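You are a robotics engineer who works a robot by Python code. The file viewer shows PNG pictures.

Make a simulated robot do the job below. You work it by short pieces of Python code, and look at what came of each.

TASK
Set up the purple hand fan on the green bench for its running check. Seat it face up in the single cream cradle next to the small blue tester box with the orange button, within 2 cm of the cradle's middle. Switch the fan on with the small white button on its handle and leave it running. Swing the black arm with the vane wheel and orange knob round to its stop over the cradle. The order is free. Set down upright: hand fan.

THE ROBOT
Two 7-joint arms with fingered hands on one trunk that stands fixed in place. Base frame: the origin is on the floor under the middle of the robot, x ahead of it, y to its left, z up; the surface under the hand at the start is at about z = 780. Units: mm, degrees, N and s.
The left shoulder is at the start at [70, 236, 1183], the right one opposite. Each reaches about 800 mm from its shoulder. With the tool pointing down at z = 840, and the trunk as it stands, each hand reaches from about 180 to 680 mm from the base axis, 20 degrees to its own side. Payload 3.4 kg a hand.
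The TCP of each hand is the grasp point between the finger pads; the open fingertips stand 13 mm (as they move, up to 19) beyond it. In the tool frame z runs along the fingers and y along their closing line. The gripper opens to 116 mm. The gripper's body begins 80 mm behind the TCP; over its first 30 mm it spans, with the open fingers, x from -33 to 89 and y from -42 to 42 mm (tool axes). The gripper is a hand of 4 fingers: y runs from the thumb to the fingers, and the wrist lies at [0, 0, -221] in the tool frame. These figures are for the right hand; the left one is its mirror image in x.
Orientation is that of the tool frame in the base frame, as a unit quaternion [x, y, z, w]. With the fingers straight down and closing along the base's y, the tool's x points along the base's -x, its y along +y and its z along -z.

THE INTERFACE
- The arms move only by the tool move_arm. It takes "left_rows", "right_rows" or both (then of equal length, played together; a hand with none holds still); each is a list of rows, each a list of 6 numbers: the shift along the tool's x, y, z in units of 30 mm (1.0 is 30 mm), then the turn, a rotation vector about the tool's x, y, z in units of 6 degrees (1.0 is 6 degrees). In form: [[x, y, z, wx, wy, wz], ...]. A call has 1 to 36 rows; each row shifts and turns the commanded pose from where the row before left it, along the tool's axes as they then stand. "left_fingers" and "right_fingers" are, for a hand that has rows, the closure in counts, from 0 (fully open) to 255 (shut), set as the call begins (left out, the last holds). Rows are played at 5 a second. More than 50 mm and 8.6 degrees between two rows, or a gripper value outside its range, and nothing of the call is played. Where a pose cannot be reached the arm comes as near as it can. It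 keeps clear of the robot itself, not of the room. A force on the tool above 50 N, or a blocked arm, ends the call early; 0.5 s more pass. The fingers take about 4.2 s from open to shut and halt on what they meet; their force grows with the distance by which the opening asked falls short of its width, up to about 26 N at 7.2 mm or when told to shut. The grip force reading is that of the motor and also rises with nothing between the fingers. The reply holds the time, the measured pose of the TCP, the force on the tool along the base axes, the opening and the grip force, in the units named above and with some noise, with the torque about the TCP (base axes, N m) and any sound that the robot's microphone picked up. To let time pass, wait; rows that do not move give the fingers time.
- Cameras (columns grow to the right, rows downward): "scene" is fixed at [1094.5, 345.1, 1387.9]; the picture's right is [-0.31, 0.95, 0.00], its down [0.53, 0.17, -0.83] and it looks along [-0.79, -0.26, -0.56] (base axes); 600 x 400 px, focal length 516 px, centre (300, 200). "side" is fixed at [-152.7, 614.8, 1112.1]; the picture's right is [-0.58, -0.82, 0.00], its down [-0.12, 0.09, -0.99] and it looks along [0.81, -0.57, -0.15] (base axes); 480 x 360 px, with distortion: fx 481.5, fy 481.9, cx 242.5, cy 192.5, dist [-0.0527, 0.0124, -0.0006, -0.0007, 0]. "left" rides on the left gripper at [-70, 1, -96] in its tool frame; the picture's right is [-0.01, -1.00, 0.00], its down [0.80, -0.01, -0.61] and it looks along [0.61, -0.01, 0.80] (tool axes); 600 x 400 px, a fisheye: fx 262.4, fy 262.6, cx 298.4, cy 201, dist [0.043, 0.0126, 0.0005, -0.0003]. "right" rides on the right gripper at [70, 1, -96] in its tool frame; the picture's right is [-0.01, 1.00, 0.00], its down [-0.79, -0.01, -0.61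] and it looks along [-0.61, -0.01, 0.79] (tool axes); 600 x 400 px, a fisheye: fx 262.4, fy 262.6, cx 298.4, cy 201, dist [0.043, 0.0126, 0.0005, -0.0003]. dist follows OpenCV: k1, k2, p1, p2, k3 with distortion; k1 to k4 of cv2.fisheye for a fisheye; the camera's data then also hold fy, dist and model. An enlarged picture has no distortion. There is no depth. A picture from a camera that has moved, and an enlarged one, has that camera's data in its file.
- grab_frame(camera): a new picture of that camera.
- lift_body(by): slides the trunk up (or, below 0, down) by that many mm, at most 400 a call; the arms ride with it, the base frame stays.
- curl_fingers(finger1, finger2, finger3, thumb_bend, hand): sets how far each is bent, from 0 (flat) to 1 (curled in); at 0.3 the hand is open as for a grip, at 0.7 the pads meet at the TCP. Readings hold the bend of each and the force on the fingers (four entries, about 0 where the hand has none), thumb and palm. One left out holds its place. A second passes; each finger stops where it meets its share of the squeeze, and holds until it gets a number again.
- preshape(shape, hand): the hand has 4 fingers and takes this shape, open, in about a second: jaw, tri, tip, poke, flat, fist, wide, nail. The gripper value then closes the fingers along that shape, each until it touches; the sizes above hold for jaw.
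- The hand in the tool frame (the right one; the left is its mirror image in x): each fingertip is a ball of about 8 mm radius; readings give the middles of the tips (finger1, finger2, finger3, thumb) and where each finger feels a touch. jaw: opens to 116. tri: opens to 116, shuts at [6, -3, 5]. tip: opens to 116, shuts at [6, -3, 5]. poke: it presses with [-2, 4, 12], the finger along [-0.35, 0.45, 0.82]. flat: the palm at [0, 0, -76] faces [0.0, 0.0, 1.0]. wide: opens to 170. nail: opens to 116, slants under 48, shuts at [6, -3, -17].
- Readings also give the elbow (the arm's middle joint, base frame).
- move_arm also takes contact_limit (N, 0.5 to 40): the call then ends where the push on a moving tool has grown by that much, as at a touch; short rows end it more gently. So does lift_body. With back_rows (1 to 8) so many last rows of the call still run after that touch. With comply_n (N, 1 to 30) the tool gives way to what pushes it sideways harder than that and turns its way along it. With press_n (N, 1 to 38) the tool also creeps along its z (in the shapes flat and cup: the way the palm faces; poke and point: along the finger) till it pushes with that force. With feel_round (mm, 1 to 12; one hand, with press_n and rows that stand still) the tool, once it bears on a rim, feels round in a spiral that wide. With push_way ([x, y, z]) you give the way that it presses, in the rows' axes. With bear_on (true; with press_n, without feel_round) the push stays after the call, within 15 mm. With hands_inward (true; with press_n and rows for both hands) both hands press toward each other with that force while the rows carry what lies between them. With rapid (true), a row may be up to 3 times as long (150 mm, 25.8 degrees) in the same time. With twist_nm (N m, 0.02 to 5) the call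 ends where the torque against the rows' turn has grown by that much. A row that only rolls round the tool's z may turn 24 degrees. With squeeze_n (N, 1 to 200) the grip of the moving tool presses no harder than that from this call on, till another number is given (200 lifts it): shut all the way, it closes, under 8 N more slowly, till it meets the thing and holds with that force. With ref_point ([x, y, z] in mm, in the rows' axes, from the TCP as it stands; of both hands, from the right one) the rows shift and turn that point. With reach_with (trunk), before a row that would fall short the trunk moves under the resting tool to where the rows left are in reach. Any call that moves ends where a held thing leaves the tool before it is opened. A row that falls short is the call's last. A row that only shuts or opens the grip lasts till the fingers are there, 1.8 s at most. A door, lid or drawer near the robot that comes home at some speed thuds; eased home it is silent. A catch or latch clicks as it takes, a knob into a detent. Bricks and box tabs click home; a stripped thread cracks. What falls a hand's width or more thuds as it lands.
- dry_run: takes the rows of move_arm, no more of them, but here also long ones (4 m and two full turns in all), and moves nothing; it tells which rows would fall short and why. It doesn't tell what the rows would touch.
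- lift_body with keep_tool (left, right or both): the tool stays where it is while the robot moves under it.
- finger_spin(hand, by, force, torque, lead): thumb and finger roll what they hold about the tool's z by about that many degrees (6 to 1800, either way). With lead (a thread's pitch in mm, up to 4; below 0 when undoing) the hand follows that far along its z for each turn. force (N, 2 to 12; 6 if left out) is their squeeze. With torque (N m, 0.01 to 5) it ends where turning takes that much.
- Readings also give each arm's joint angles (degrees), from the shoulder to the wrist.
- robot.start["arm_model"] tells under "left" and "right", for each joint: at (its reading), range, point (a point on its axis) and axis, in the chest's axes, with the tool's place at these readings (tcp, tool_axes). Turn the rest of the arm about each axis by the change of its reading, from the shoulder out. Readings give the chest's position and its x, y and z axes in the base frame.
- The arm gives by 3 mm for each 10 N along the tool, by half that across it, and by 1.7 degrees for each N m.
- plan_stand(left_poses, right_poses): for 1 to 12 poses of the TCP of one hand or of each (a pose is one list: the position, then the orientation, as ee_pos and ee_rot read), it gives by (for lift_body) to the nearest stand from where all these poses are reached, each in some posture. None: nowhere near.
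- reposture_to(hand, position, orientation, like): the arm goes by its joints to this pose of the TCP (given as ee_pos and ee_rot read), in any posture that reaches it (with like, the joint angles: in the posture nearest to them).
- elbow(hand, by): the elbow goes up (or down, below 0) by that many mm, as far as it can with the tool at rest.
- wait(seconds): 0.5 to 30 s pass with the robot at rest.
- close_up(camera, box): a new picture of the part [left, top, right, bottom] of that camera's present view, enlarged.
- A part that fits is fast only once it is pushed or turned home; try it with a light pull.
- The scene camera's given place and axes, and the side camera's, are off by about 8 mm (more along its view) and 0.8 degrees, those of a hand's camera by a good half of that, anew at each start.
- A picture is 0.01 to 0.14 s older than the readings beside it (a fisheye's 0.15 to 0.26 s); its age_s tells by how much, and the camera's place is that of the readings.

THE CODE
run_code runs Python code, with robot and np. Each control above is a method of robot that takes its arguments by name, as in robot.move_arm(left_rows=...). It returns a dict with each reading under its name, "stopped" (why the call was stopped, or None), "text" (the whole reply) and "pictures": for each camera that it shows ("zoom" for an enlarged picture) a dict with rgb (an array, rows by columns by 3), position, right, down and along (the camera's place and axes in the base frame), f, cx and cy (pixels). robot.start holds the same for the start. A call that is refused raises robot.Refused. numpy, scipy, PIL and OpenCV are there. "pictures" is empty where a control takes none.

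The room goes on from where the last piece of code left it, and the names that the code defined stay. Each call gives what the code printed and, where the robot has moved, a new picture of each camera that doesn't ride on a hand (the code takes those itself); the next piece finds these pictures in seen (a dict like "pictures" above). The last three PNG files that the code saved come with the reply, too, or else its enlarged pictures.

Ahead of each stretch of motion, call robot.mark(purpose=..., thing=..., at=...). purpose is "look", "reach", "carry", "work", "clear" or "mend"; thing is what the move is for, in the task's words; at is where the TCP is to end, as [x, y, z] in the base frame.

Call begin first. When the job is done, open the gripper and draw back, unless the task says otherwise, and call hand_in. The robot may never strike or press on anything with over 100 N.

Request:
begin()

```text
The code runs in /workdir/runs/start0.
time_s: 0.0
left_ee_pos: [416.2, 350.3, 1068.5]
left_ee_rot: [0.0, 1.0, -0.001, -0.001]
left_contact_force: [-0.9, 0.7, -0.8]
left_moment: [0.02, -0.02, 0.0]
left_finger_gap: 115.9
left_grip_force: 0.1
left_shape: jaw
left_bend: [0.3, 0.3, 0.3, 0.3]
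left_finger forces: [0.0, 0.0, 0.1, 0.0, 0.0, 0.0]
left_fingertips: [[-18.7, 65.6, 5.5], [18.8, 66.9, 4.9], [19.2, -65.2, 4.7], [-19.4, -66.7, 5.3]]
left_joint angles: [-15.6, 118.7, 21.3, 110.4, 117.1, -83.7, 118.2]
left_elbow: [134.1, 472.7, 1310.2]
right_ee_pos: [558.9, -106.9, 1043.8]
right_ee_rot: [-0.001, 1.0, -0.001, -0.001]
right_contact_force: [-0.1, 0.8, 0.4]
right_moment: [0.0, -0.01, -0.02]
right_finger_gap: 116.0
right_grip_force: 0.1
right_shape: jaw
right_bend: [0.3, 0.3, 0.3, 0.3]
right_finger forces: [0.0, 0.0, 0.0, 0.1, 0.1, 0.0]
right_fingertips: [[19.7, 65.6, 5.4], [-19.3, 67.1, 5.3], [-19.5, -65.3, 5.0], [19.2, -66.8, 5.3]]
right_joint angles: [87.8, 19.4, -70.0, 68.4, -99.4, 107.0, 137.2]
right_elbow: [336.0, -301.1, 1182.8]
trunk travel left (down, up): [-690.0, 250.0]
chest position: [3.8, 0.5, 1184.4]
chest axes: [[1.0, 0.0, -0.0028], [0.0, 1.0, -0.001], [0.0028, 0.001, 1.0]]
at 0 s; pictures: scene, side
```

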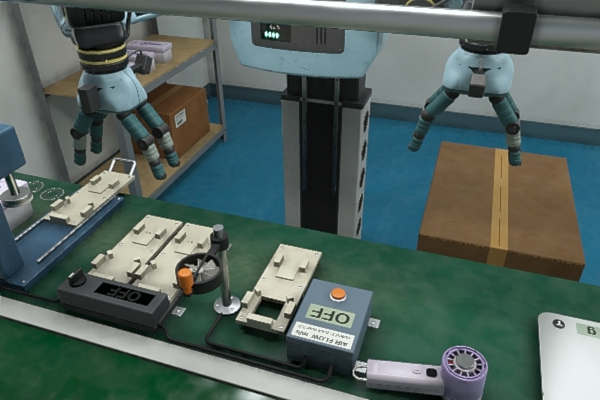

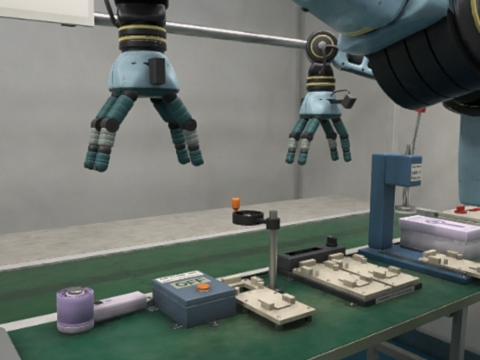

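```python
from PIL import Image
import json
def save(p,name):
    Image.fromarray(np.asarray(p['rgb']).astype(np.uint8)).save(name)
print(robot.start.keys())
print(robot.start['arm_model'])
z1=robot.close_up(camera='scene',box=[340,310,500,400]); save(z1['pictures']['zoom'],'z1.png')
z2=robot.close_up(camera='scene',box=[160,210,350,350]); save(z2['pictures']['zoom'],'z2.png')
z3=robot.close_up(camera='side',box=[40,260,180,350]); save(z3['pictures']['zoom'],'z3.png')
print({k:v for k,v in z1['pictures']['zoom'].items() if k!='rgb'}, z1['pictures']['zoom']['rgb'].shape)
print(z1['text'])
```

```text
dict_keys(['stopped', 'text', 'time_s', 'left_ee_pos', 'left_ee_rot', 'left_contact_force', 'left_moment', 'left_finger_gap', 'left_grip_force', 'left_shape', 'left_bend', 'left_finger forces', 'left_fingertips', 'left_joint angles', 'left_elbow', 'right_ee_pos', 'right_ee_rot', 'right_contact_force', 'right_moment', 'right_finger_gap', 'right_grip_force', 'right_shape', 'right_bend', 'right_finger forces', 'right_fingertips', 'right_joint angles', 'right_elbow', 'trunk travel left (down, up)', 'chest position', 'chest axes', 'pictures', 'arm_model'])
{'left': {'at': [-15.62, 118.67, 21.35, 110.41, 117.09, -83.71, 118.19], 'range': [[-66.0, 170.0], [-23.0, 147.0], [-147.0, 147.0], [2.0, 144.0], [-164.0, 164.0], [-115.0, 115.0], [-172.0, 172.0]], 'point': [[66.6, 168.1, 0.4], [66.6, 235.0, 0.5], [77.1, 306.9, 38.5], [129.8, 469.8, 128.9], [228.2, 446.0, 131.7], [409.1, 349.1, 109.8], [409.3, 349.1, 54.8]], 'axis': [[0.0, -1.0, -0.001], [0.9638, 0.0003, -0.2665], [-0.1279, -0.8769, -0.4633], [0.1331, 0.4478, -0.8842], [-0.8765, 0.4696, 0.1059], [-0.4725, -0.8813, -0.0024], [-0.0045, -0.0003, 1.0]], 'slides': [False, False, False, False, False, False, False], 'tcp': [410.1, 349.1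, -111.6], 'tool_axes': [[-1.0, 0.0001, -0.0045], [0.0001, 1.0, 0.0003], [0.0045, 0.0003, -1.0]]}, 'right': {'at': [87.77, 19.44, -70.03, 68.43, -99.42, 106.95, 137.2], 'range': [[-66.0, 170.0], [-23.0, 147.0], [-147.0, 147.0], [2.0, 144.0], [-164.0, 164.0], [-115.0, 115.0], [-172.0, 172.0]], 'point': [[66.6, -170.3, 0.1], [66.6, -237.2, 0.1], [144.0, -264.5, -2.8], [333.7, -302.8, 0.2], [418.4, -252.9, 24.4], [552.3, -108.1, 85.3], [552.5, -108.1, 30.3]], 'axis': [[0.0, -1.0, -0.001], [-0.0361, 0.001, -0.9993], [0.9424, -0.3328, -0.0343], [-0.0797, -0.323, 0.943], [0.6486, 0.7016, 0.2951], [-0.7337, 0.6795, -0.0028], [0.0046, 0.0008, -1.0]], 'slides': [False, False, False, False, False, False, False], 'tcp': [553.3, -107.9, -136.1], 'tool_axes': [[-1.0, 0.0001, -0.0046], [0.0001, 1.0, 0.0008], [0.0046, 0.0008, -1.0]]}}
{'position': array([1094.5,  345.1, 1387.9]), 'right': array([-0.3114,  0.9503,  0.    ]), 'down': array([ 0.5275,  0.1728, -0.8318]), 'along': array([-0.7904, -0.259 , -0.5551]), 'f': 1935.6, 'cx': -150.0, 'cy': -350.0, 'age_s': 0.106} (400, 600, 3)
3.75 times; it has an f, cx and cy of its own
at 0 s; pictures: z1.png, z2.png, z3.png
```

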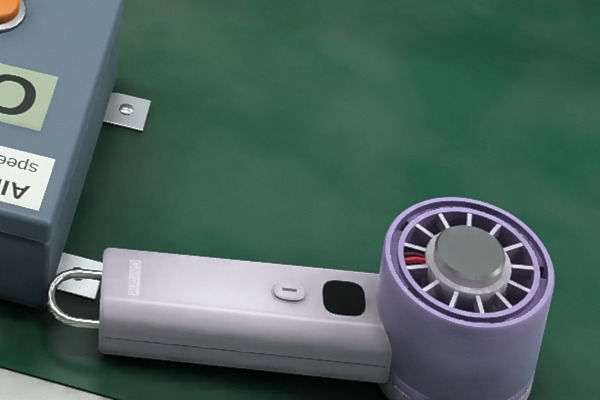

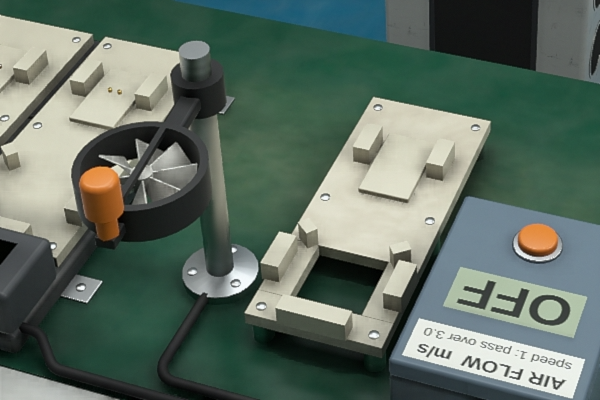

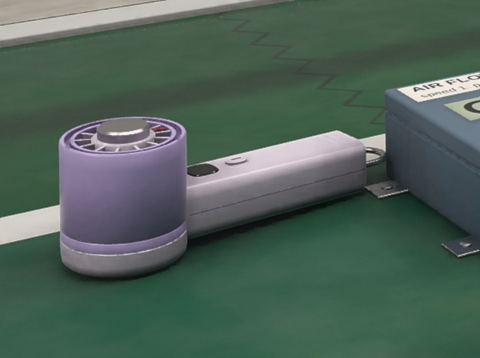

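```python
z4=robot.close_up(camera='side',box=[215,260,325,340]); save(z4['pictures']['zoom'],'z4.png')
l0=robot.grab_frame(camera='left'); save(l0['pictures']['left'],'l0.png')
r0=robot.grab_frame(camera='right'); save(r0['pictures']['right'],'r0.png')
print({k:v for k,v in l0['pictures']['left'].items() if k!='rgb'})
print({k:v for k,v in r0['pictures']['right'].items() if k!='rgb'})
```

```text
{'position': array([ 486. ,  351.1, 1165. ]), 'right': array([ 9.5e-03, -1.0e+00,  9.0e-04]), 'down': array([-0.7936, -0.007 ,  0.6084]), 'along': array([-0.6084, -0.0065, -0.7936]), 'f': 262.4, 'cx': 298.4, 'cy': 201.0, 'fy': 262.6, 'dist': array([ 0.043 ,  0.0126,  0.0005, -0.0003]), 'model': 'fisheye', 'age_s': 0.16}
{'position': array([ 491.7, -106. , 1140. ]), 'right': array([ 0.008 ,  1.    , -0.0017]), 'down': array([ 0.7946, -0.0053,  0.6071]), 'along': array([ 0.6071, -0.0062, -0.7946]), 'f': 262.4, 'cx': 298.4, 'cy': 201.0, 'fy': 262.6, 'dist': array([ 0.043 ,  0.0126,  0.0005, -0.0003]), 'model': 'fisheye', 'age_s': 0.208}
at 0 s; pictures: z4.png, l0.png, r0.png
```

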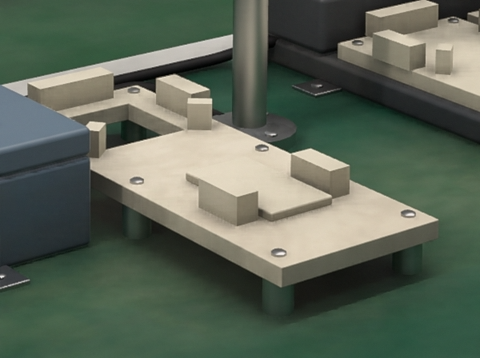

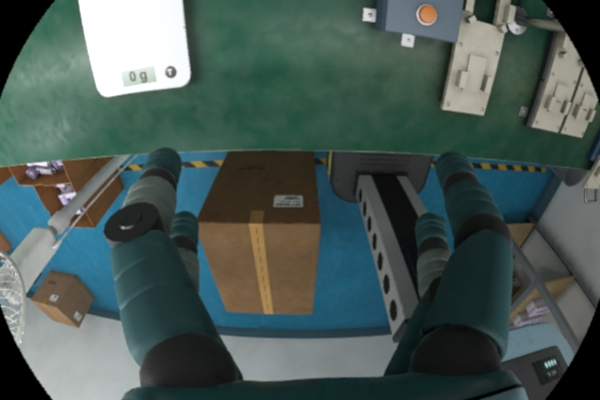

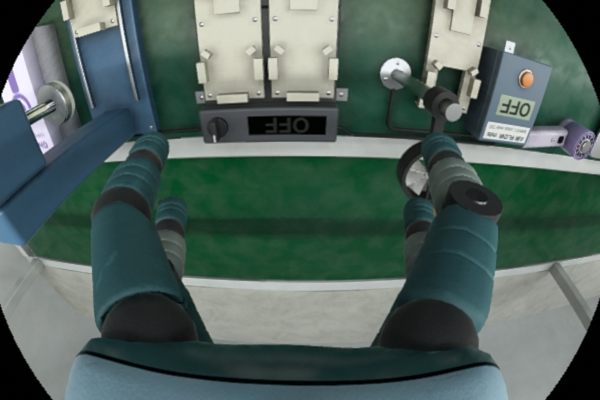

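```python
import cv2
from scipy.spatial.transform import Rotation as Rot
from scipy.optimize import least_squares
P={}
def cu(cam,box,name,scale=1.5):
    z=robot.close_up(camera=cam,box=box); p=z['pictures']['zoom']; p['cam']=cam; P[name]=p
    im=Image.fromarray(np.asarray(p['rgb']).astype(np.uint8))
    im=im.resize((int(im.width*2),int(im.height*2)),Image.LANCZOS); im.save(name+'.png')
    return p
P['z1']=z1['pictures']['zoom'];P['z2']=z2['pictures']['zoom'];P['z3']=z3['pictures']['zoom'];P['z4']=z4['pictures']['zoom']
for k,c in zip(['z1','z2','z3','z4'],['scene','scene','side','side']): P[k]['cam']=c
cu('scene',[210,235,360,335],'sc1')
cu('right',[365,0,560,130],'r1')
cu('left',[365,0,560,130],'l1')
```

```text
at 0 s; pictures: sc1.png, r1.png, l1.png
```

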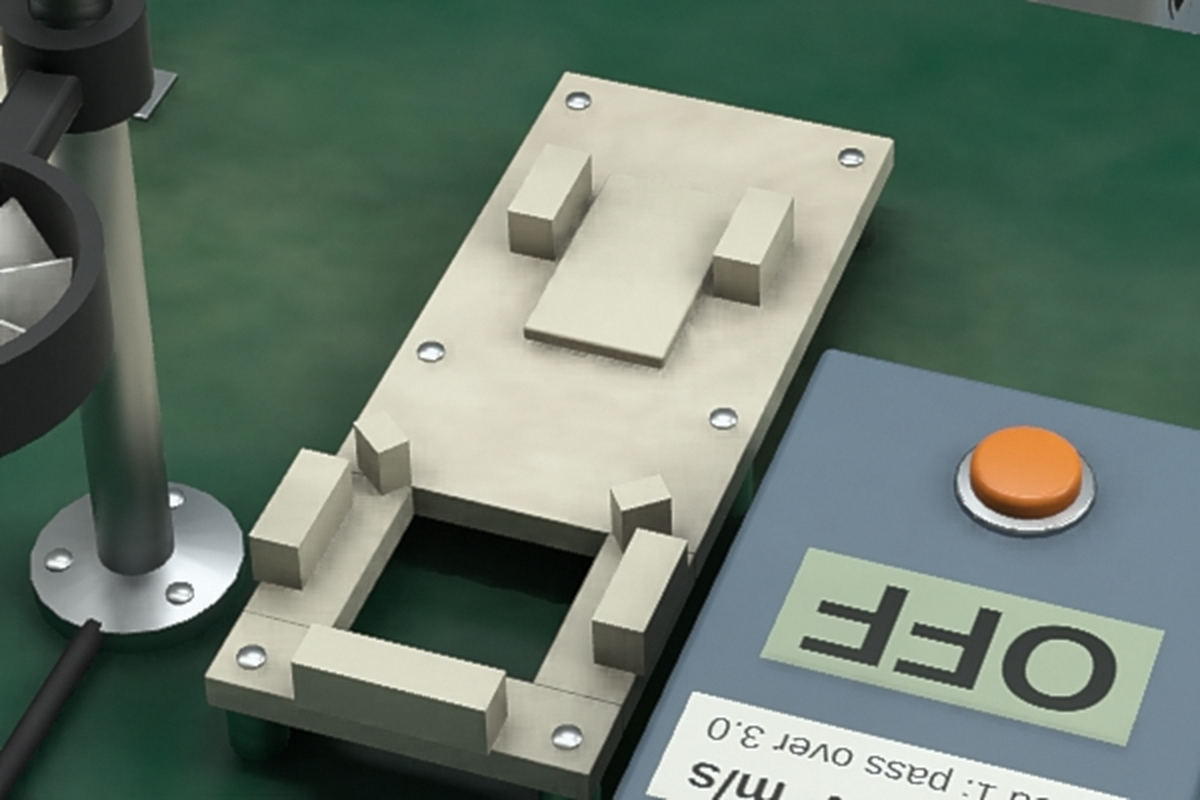

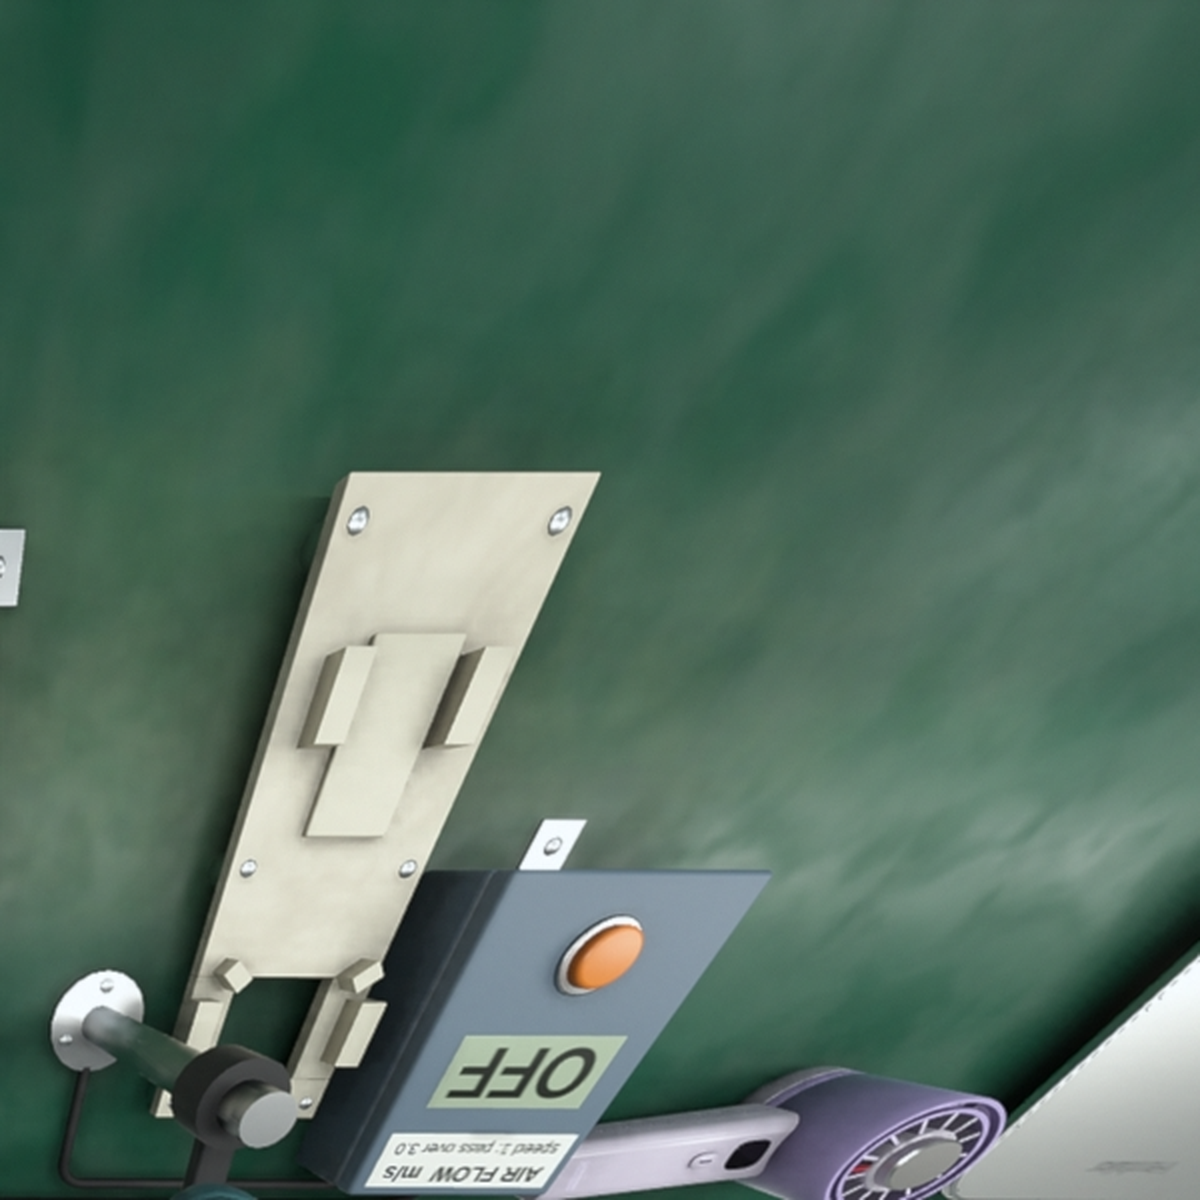

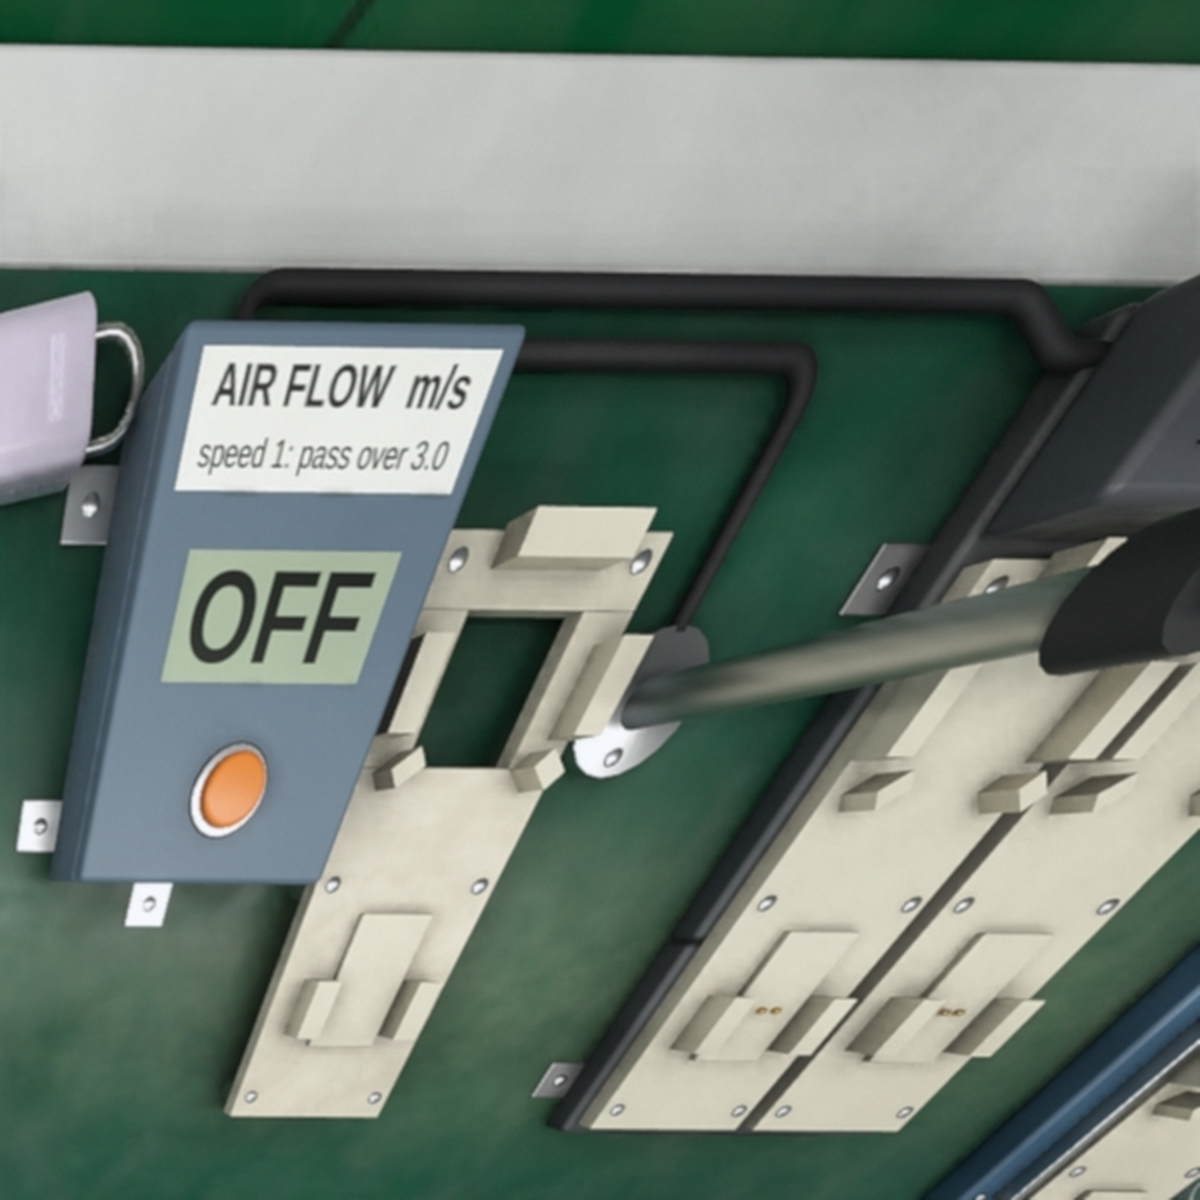

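```python
cu('side',[225,265,321,337],'sd1')
cu('side',[50,265,162,349],'sd2')
cu('scene',[345,320,495,420],'sc2')
for k in ['sd1','sd2','sc2','r1','l1','sc1']: print(k,{a:v for a,v in P[k].items() if a!='rgb'},P[k]['rgb'].shape)
```

```text
Traceback (most recent call last):
  File "code4", line 4, in <module>
    cu('scene',[345,320,495,420],'sc2')
    ~~^^^^^^^^^^^^^^^^^^^^^^^^^^^^^^^^^
  File "code3", line 7, in cu
    z=robot.close_up(camera=cam,box=box); p=z['pictures']['zoom']; p['cam']=cam; P[name]=p
Refused: 420 is not a number from 0 to 400
at 0 s; pictures: sd1.png, sd2.png
```

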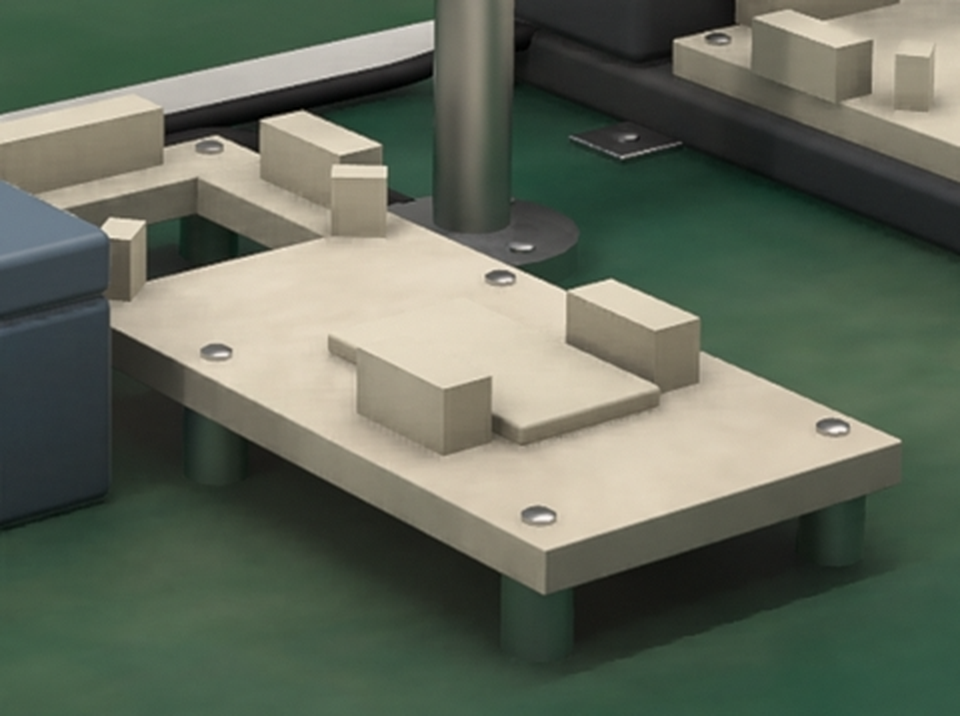

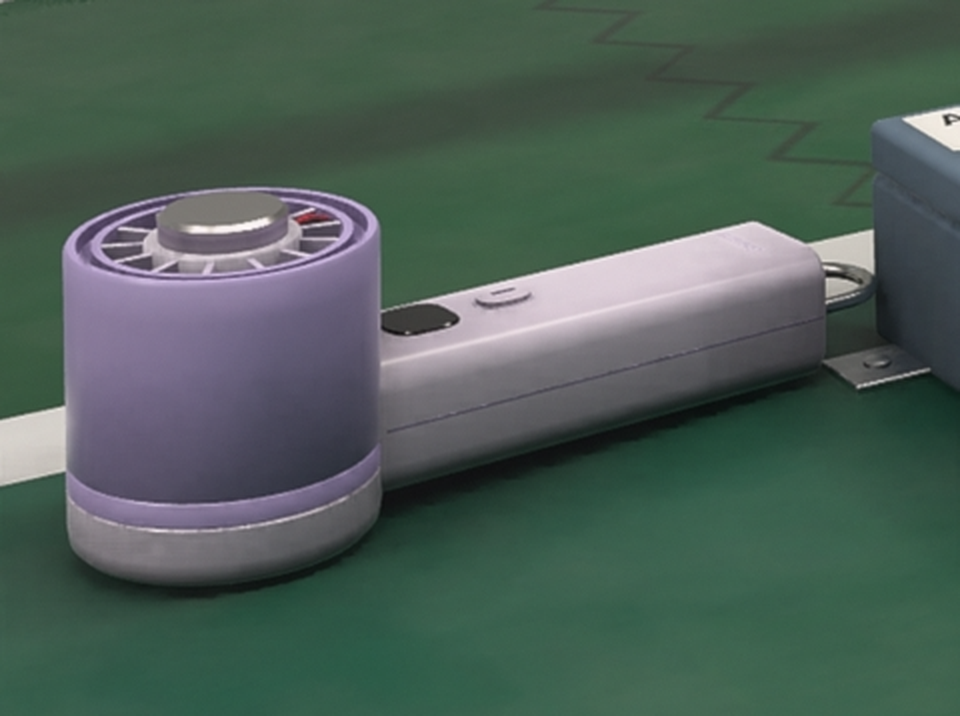

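```python
cu('scene',[345,300,495,400],'sc2')
cu('right',[505,100,600,170],'r2')
cu('side',[210,185,306,257],'sd3')
for k in ['sd1','sd2','sc2','r1','l1','sc1','r2','sd3']: print(k,{a:v for a,v in P[k].items() if a!='rgb'},P[k]['rgb'].shape)
```

```text
sd1 {'position': array([-152.7,  614.8, 1112.1]), 'right': array([-0.5769, -0.8168,  0.    ]), 'down': array([-0.124 ,  0.0875, -0.9884]), 'along': array([ 0.8074, -0.5702, -0.1518]), 'f': 2369.9, 'cx': 88.5, 'cy': -357.2, 'age_s': 0.098, 'cam': 'side'} (358, 480, 3)
sd2 {'position': array([-152.7,  614.8, 1112.1]), 'right': array([-0.5769, -0.8168,  0.    ]), 'down': array([-0.124 ,  0.0875, -0.9884]), 'along': array([ 0.8074, -0.5702, -0.1518]), 'f': 2009.6, 'cx': 815.2, 'cy': -303.3, 'age_s': 0.098, 'cam': 'side'} (358, 480, 3)
sc2 {'position': array([1094.5,  345.1, 1387.9]), 'right': array([-0.3114,  0.9503,  0.    ]), 'down': array([ 0.5275,  0.1728, -0.8318]), 'along': array([-0.7904, -0.259 , -0.5551]), 'f': 2064.6, 'cx': -180.0, 'cy': -400.0, 'age_s': 0.106, 'cam': 'scene'} (400, 600, 3)
r1 {'position': array([ 491.7, -106. , 1140. ]), 'right': array([ 0.008 ,  1.    , -0.0017]), 'down': array([ 0.7946, -0.0053,  0.6071]), 'along': array([ 0.6071, -0.0062, -0.7946]), 'f': 319.1, 'cx': -84.5, 'cy': 684.2, 'age_s': 0.208, 'cam': 'right'} (600, 600, 3)
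l1 {'position': array([ 486. ,  351.1, 1165. ]), 'right': array([ 9.5e-03, -1.0e+00,  9.0e-04]), 'down': array([-0.7936, -0.007 ,  0.6084]), 'along': array([-0.6084, -0.0065, -0.7936]), 'f': 319.1, 'cx': -84.5, 'cy': 684.2, 'age_s': 0.16, 'cam': 'left'} (600, 600, 3)
sc1 {'position': array([1094.5,  345.1, 1387.9]), 'right': array([-0.3114,  0.9503,  0.    ]), 'down': array([ 0.5275,  0.1728, -0.8318]), 'along': array([-0.7904, -0.259 , -0.5551]), 'f': 2064.6, 'cx': 360.0, 'cy': -140.0, 'age_s': 0.106, 'cam': 'scene'} (400, 600, 3)
r2 {'position': array([ 491.7, -106. , 1140. ]), 'right': array([ 0.008 ,  1.    , -0.0017]), 'down': array([ 0.7946, -0.0053,  0.6071]), 'along': array([ 0.6071, -0.0062, -0.7946]), 'f': 300.0, 'cx': -43.5, 'cy': 643.2, 'age_s': 0.208, 'cam': 'right'} (600, 600, 3)
sd3 {'position': array([-152.7,  614.8, 1112.1]), 'right': array([-0.5769, -0.8168,  0.    ]), 'down': array([-0.124 ,  0.0875, -0.9884]), 'along': array([ 0.8074, -0.5702, -0.1518]), 'f': 2393.0, 'cx': 162.6, 'cy': 37.3, 'age_s': 0.098, 'cam': 'side'} (358, 480, 3)
at 0 s; pictures: sc2.png, r2.png, sd3.png
```

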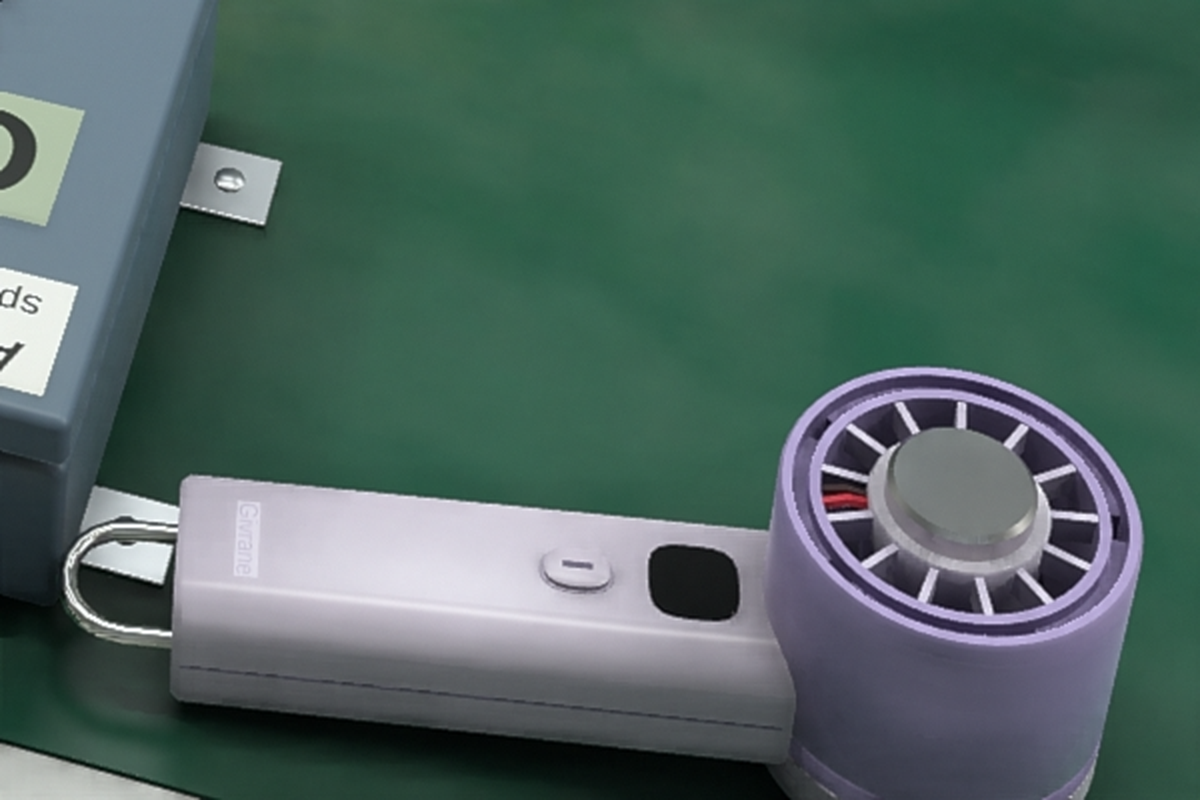

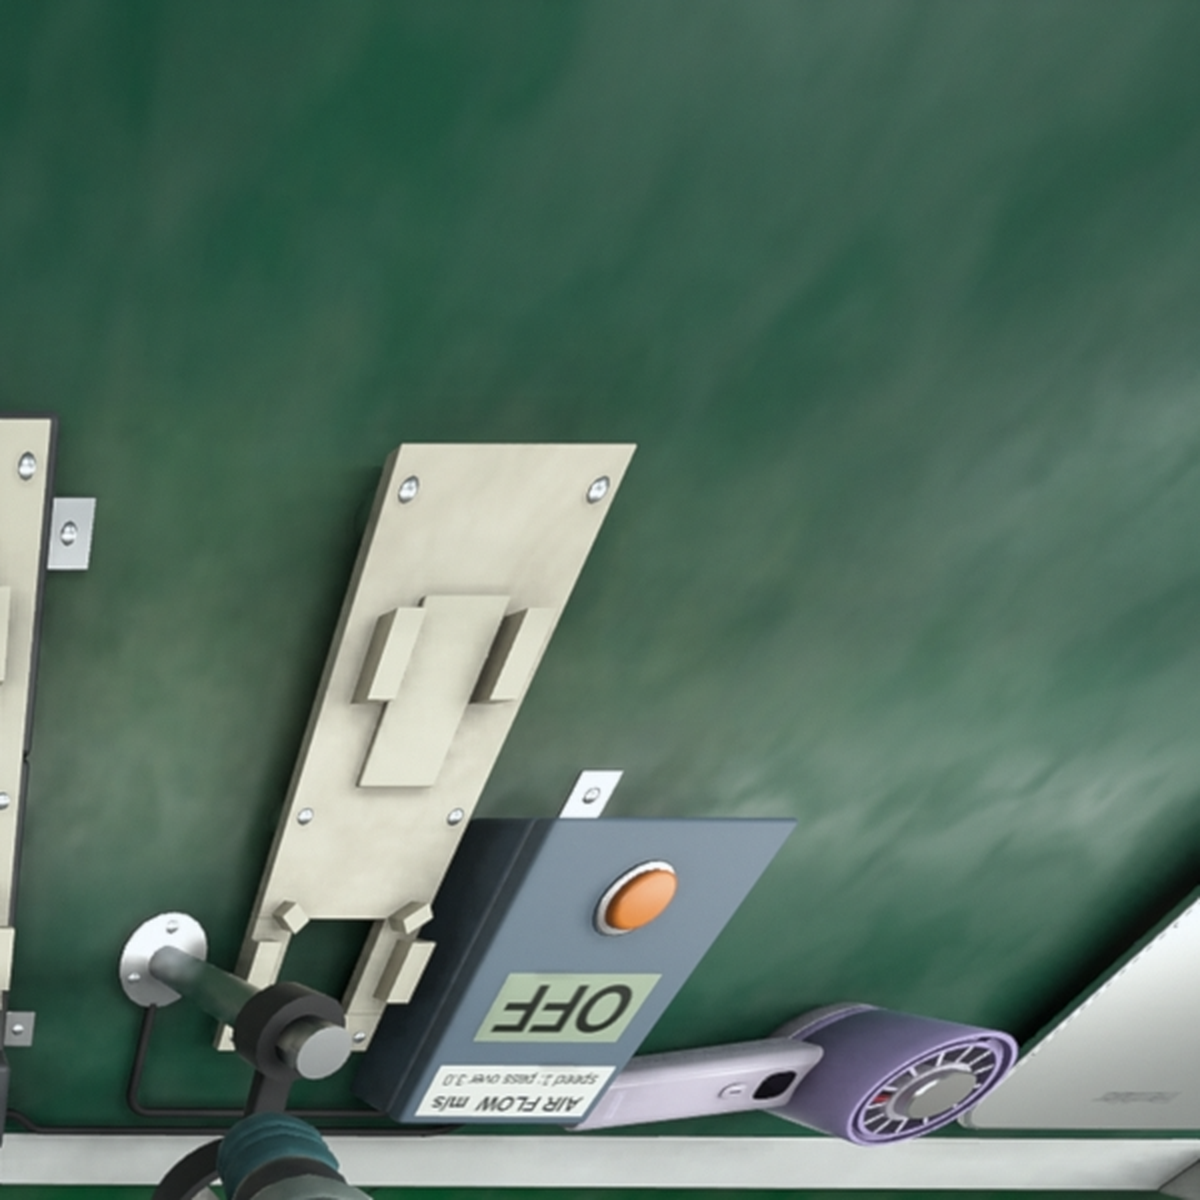

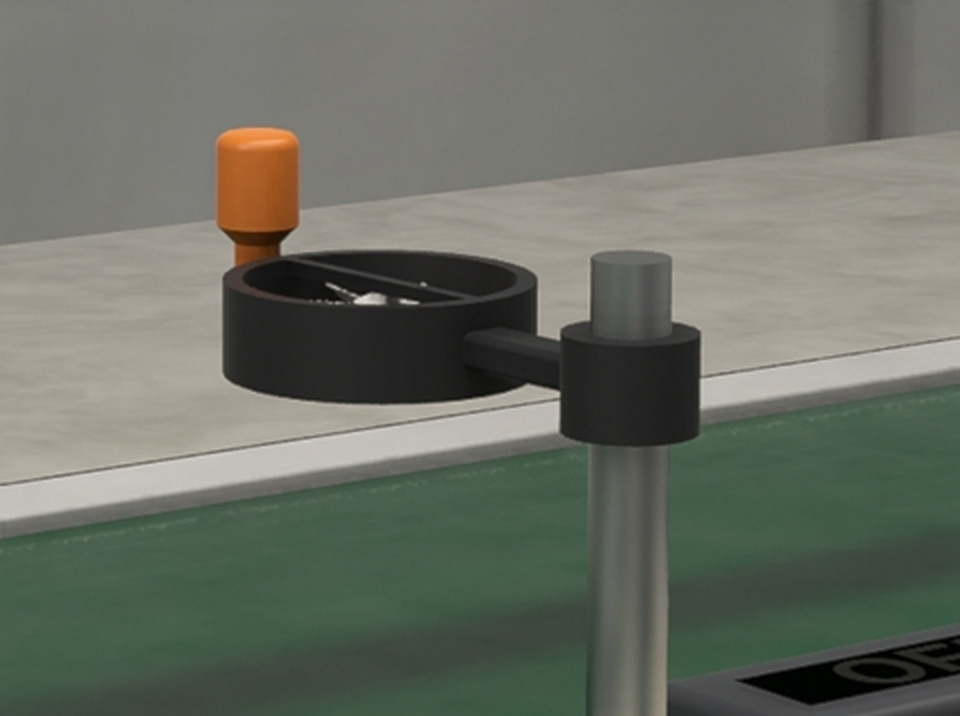

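```python
cu('scene',[140,215,290,320],'sc3')
cu('side',[140,255,252,339],'sd4')
cu('left',[200,0,400,60],'l2')
```

```text
at 0 s; pictures: sc3.png, sd4.png, l2.png
```

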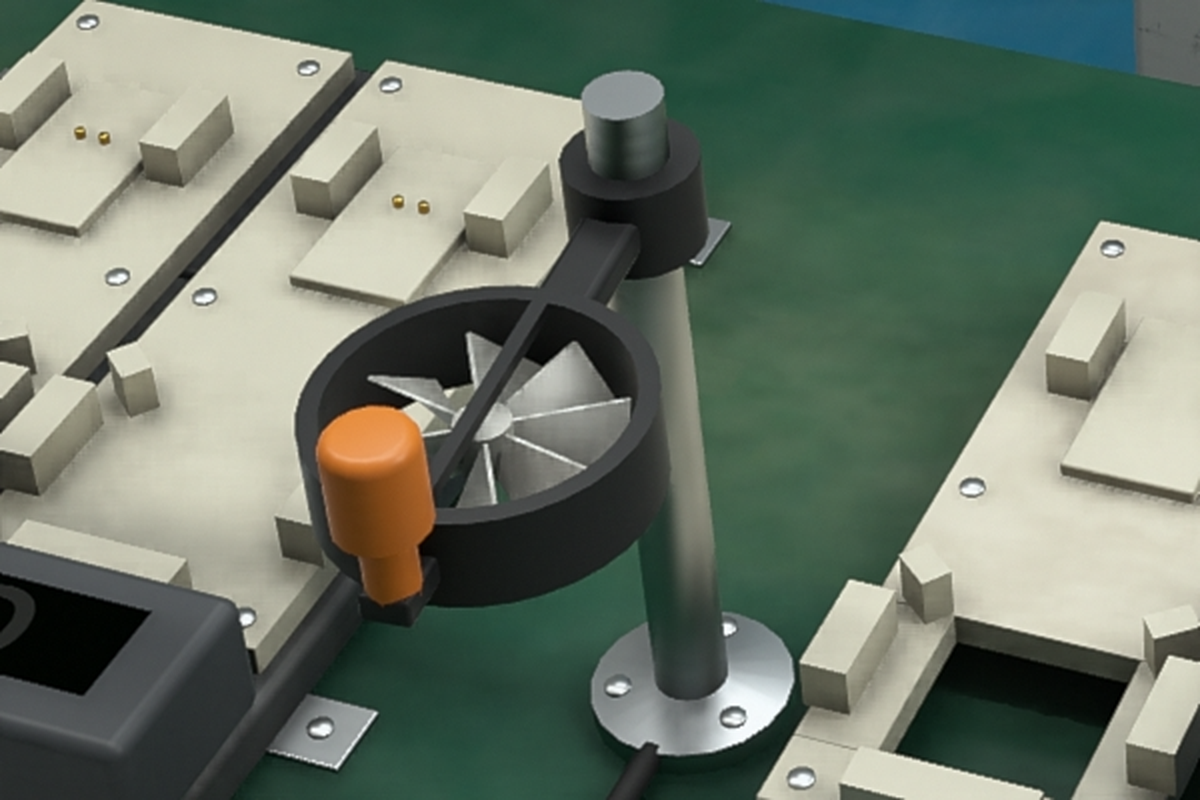

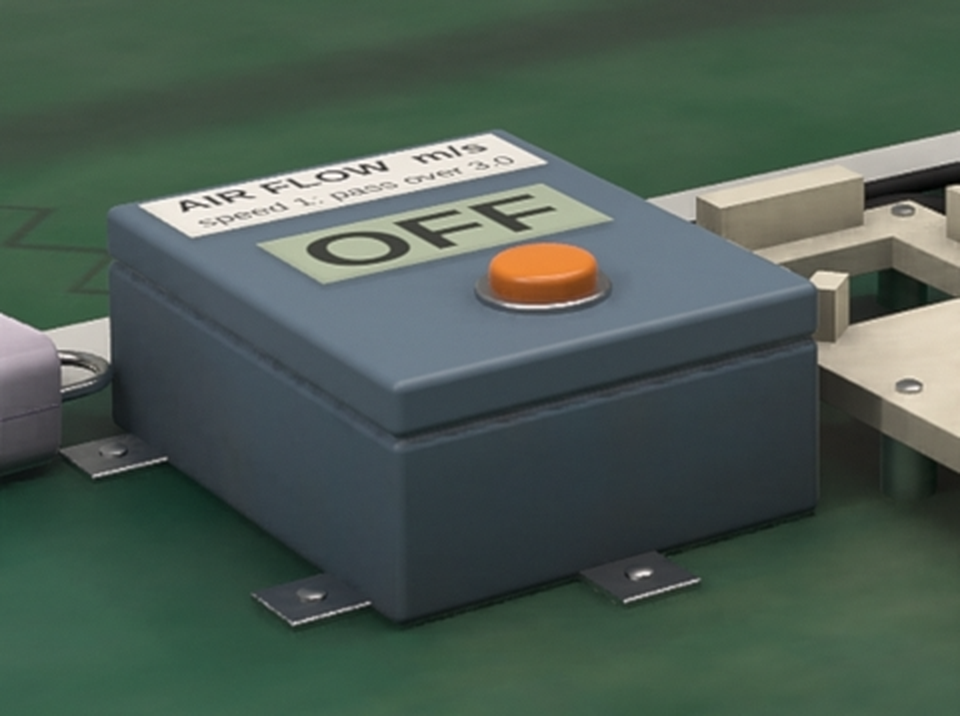

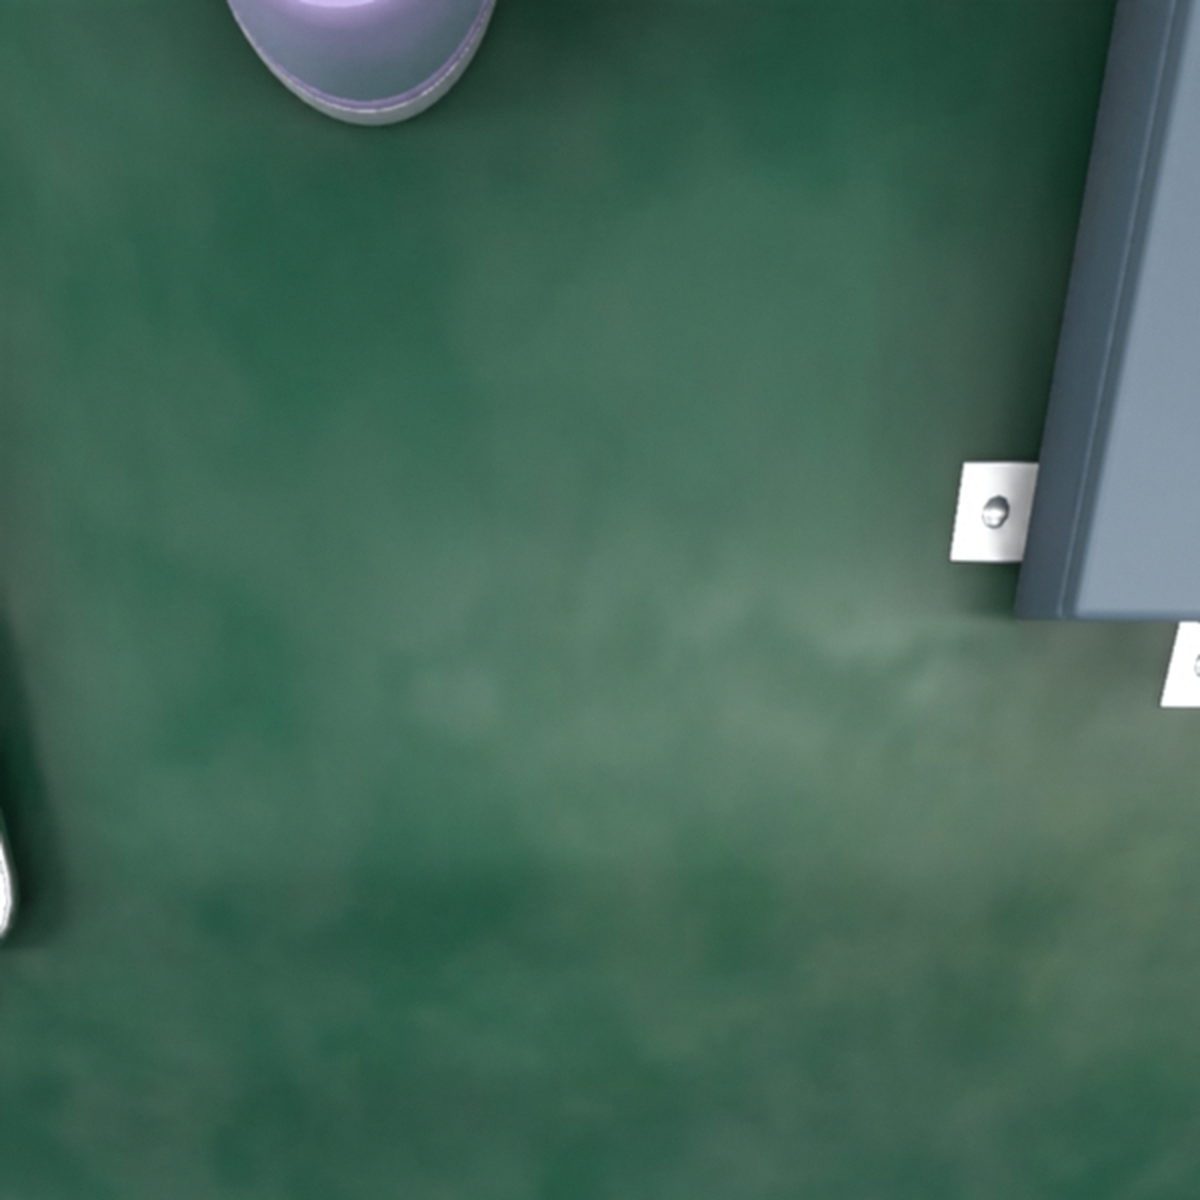

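```python
obs=[]
def add(img,**kw):
    for k,v in kw.items(): obs.append((img,k,np.array(v,float)/2))
add('sc1',s_nR=(578,101),s_nL=(851,157),s_mR=(431,351),s_mL=(723,418),s_fR=(251,657),s_fL=(567,737),c_nR=(566,72),c_nL=(893,139),c_fR=(206,676),d_nR=(809,548),d_nL=(1164,631),d_fL=(1126,745),d_fR=(761,656))
add('r1',s_nR=(358,520),s_nL=(560,520),s_mR=(248,868),s_mL=(407,868),s_fL=(305,1103),c_nR=(351,472),c_nL=(601,472),t_n=(553,845),d_nR=(465,1036),d_nL=(627,1036),d_fL=(580,1108),d_fR=(427,1108),btn=(706,1161),post=(266,1119),pb=(107,985))
add('l1',s_nL=(251,1097),s_nR=(374,1098),s_mL=(333,885),s_mR=(479,886),s_fL=(458,560),s_fR=(640,562),c_nL=(232,1115),c_nR=(379,1117),c_fR=(673,532),t_n=(149,904),t_l1=(41,826),t_l2=(91,505),d_fL=(190,549),d_fR=(402,552),d_nR=(358,684),d_nL=(161,682),dt_n=(560,1080),dt_f=(887,579),pb=(612,757))
add('sd1',s_nL=(538,515),s_nR=(832,427),s_mL=(216,351),s_mR=(500,277),s_fR=(209,146),c_nL=(547,552),c_nR=(901,441),dt_f=(626,136),pb=(521,246))
add('sd4',t_n=(640,573),t_l1=(312,594),t_l2=(113,451),d_fL=(257,244),d_fR=(543,184),d_nR=(612,218),d_nL=(322,284))
add('sc2',t_l1=(229,180),btn=(577,566),cap=(962,483))
add('sd2',btn=(503,292),cap=(222,211),t_l2=(876,362))
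add('r2',cap=(944,1095),dt_n=(69,533),dt_f=(17,1029))
add('l2',t_l1=(995,512))
add('sc3',post=(623,95),knob=(370,434),dt_f=(320,727))
add('sd3',post=(631,259),knob=(258,133))
cams=['scene','side','left','right']
C={c:np.zeros(6) for c in cams}
def campose(p,corr=None):
    c=(C if corr is None else corr)[p['cam']]
    R=np.stack([p['right'],p['down'],p['along']],1)
    U,_,Vt=np.linalg.svd(R);R=U@Vt
    return np.array(p['position'])+R@c[:3], R@Rot.from_rotvec(np.radians(c[3:])).as_matrix()
def proj(p,X,corr=None):
    o,R=campose(p,corr); v=(np.asarray(X,float)-o)@R
    return np.stack([p['f']*v[...,0]/v[...,2]+p['cx'],p['f']*v[...,1]/v[...,2]+p['cy']],-1)
def ray(p,uv):
    o,R=campose(p); d=R@np.array([(uv[0]-p['cx'])/p['f'],(uv[1]-p['cy'])/p['f'],1]); return o,d/np.linalg.norm(d)
def onz(img,uv,z):
    o,d=ray(P[img],np.array(uv)/2); return o+d*(z-o[2])/d[2]
def tri(lst,half=True):
    A=np.zeros((3,3));b=np.zeros(3)
    for img,uv in lst:
        o,d=ray(P[img],np.array(uv)/(2 if half else 1)); M=np.eye(3)-np.outer(d,d);A+=M;b+=M@o
    return np.linalg.solve(A,b)
fixed={}
def BA(extra=None,verbose=True):
    global C,X
    names=sorted({o[1] for o in obs if o[1] not in fixed})
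    X0=[tri([(i,uv) for i,k,uv in obs if k==n],False) for n in names]
    def unpack(x):
        return {c:x[6*i:6*i+6] for i,c in enumerate(cams)},{**{n:x[24+3*i:27+3*i] for i,n in enumerate(names)},**fixed}
    def res(x):
        cc,XX=unpack(x); r=[]
        cp={i:campose(P[i],cc) for i in {o[0] for o in obs}}
        for i,k,uv in obs:
            o,R=cp[i];v=(XX[k]-o)@R;p=P[i]
            r+=list((np.array([p['f']*v[0]/v[2]+p['cx'],p['f']*v[1]/v[2]+p['cy']])-uv)/(0.6 if k not in fixed else 2.0))
        for c in cams:
            s=1 if c in('scene','side') else 0.55
            r+=list(cc[c]/(s*np.array([5,5,8,.5,.5,.5])))
        if extra: r+=extra(XX)
        return np.array(r)
    s=least_squares(res,np.concatenate([C[c] for c in cams]+X0),loss='soft_l1',f_scale=2)
    C,X=unpack(s.x)
    cov=np.linalg.inv(s.jac.T@s.jac);sd=np.sqrt(np.diag(cov))
    if verbose:
        for c in cams: print(c,C[c].round(2))
        for i,n in enumerate(names): print(n,X[n].round(1),sd[24+3*i:27+3*i].round(1))
        for i,k,uv in obs:
            e=proj(P[i],X[k])-uv
            if np.abs(e).max()>1: print('res',i,k,e.round(1))
def ex(XX):
    zs=[XX[k][2] for k in ['s_nR','s_nL','s_mR','s_mL','s_fR','s_fL']]
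    zt=[XX[k][2] for k in ['t_n','t_l1','t_l2','dt_n','dt_f']]
    return list((np.array(zs)-np.mean(zs))/0.3)+list((np.array(zt)-np.mean(zt))/0.3)
np.set_printoptions(suppress=True)
BA(ex)
```

```text
scene [ -7.36 -10.55  -0.53   0.4   -0.59   0.08]
side [ 9.6  -2.48 -5.63  0.42  0.6  -0.04]
left [-1.8  -4.25  2.37  0.33 -0.22  0.17]
right [ 1.85  0.09 -0.09 -0.2  -0.06 -0.54]
btn [606.5 337.2 815.6] [2.6 2.3 3.2]
c_fR [588.2  57.8 804.3] [2.5 2.2 3.2]
c_nL [389.9 137.2 804.1] [2.5 2.1 3.2]
c_nR [389.8  58.4 804.3] [2.5 2.2 3.2]
cap [596.8 394.9 847.7] [2.7 2.5 3.1]
d_fL [575.7 236.  832.7] [2.5 2.1 3.1]
d_fR [575.5 166.6 832.5] [2.5 2.  3.1]
d_nL [546.1 236.1 832.5] [2.5 2.1 3.1]
d_nR [546.2 166.7 832.7] [2.5 2.  3.1]
dt_f [582.8 -48.9 784.9] [2.6 2.5 3.3]
dt_n [404.2 -47.9 785.1] [2.6 2.5 3.3]
knob [661.9  32.2 955.8] [2.7 2.2 2.8]
pb [532.3  23.2 789.7] [2.5 2.2 3.3]
post [548.4  22.6 944.9] [2.4 2.2 2.8]
s_fL [581.4 129.8 804.9] [2.5 2.1 3.2]
s_fR [581.3  64.4 804.9] [2.5 2.1 3.2]
s_mL [489.2 130.1 805.1] [2.4 2.1 3.2]
s_mR [488.9  64.8 805. ] [2.5 2.1 3.2]
s_nL [399.9 130.5 805.1] [2.5 2.1 3.2]
s_nR [399.6  65.1 805. ] [2.5 2.2 3.2]
t_l1 [509.4 259.2 785.1] [2.5 2.1 3.3]
t_l2 [598.8 259.  785. ] [2.6 2.1 3.3]
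t_n [481.2 201.6 785. ] [2.5 2.1 3.3]
res l1 c_nR [-1.1 -0.2]
at 0 s; pictures: none, as the robot has not moved
```

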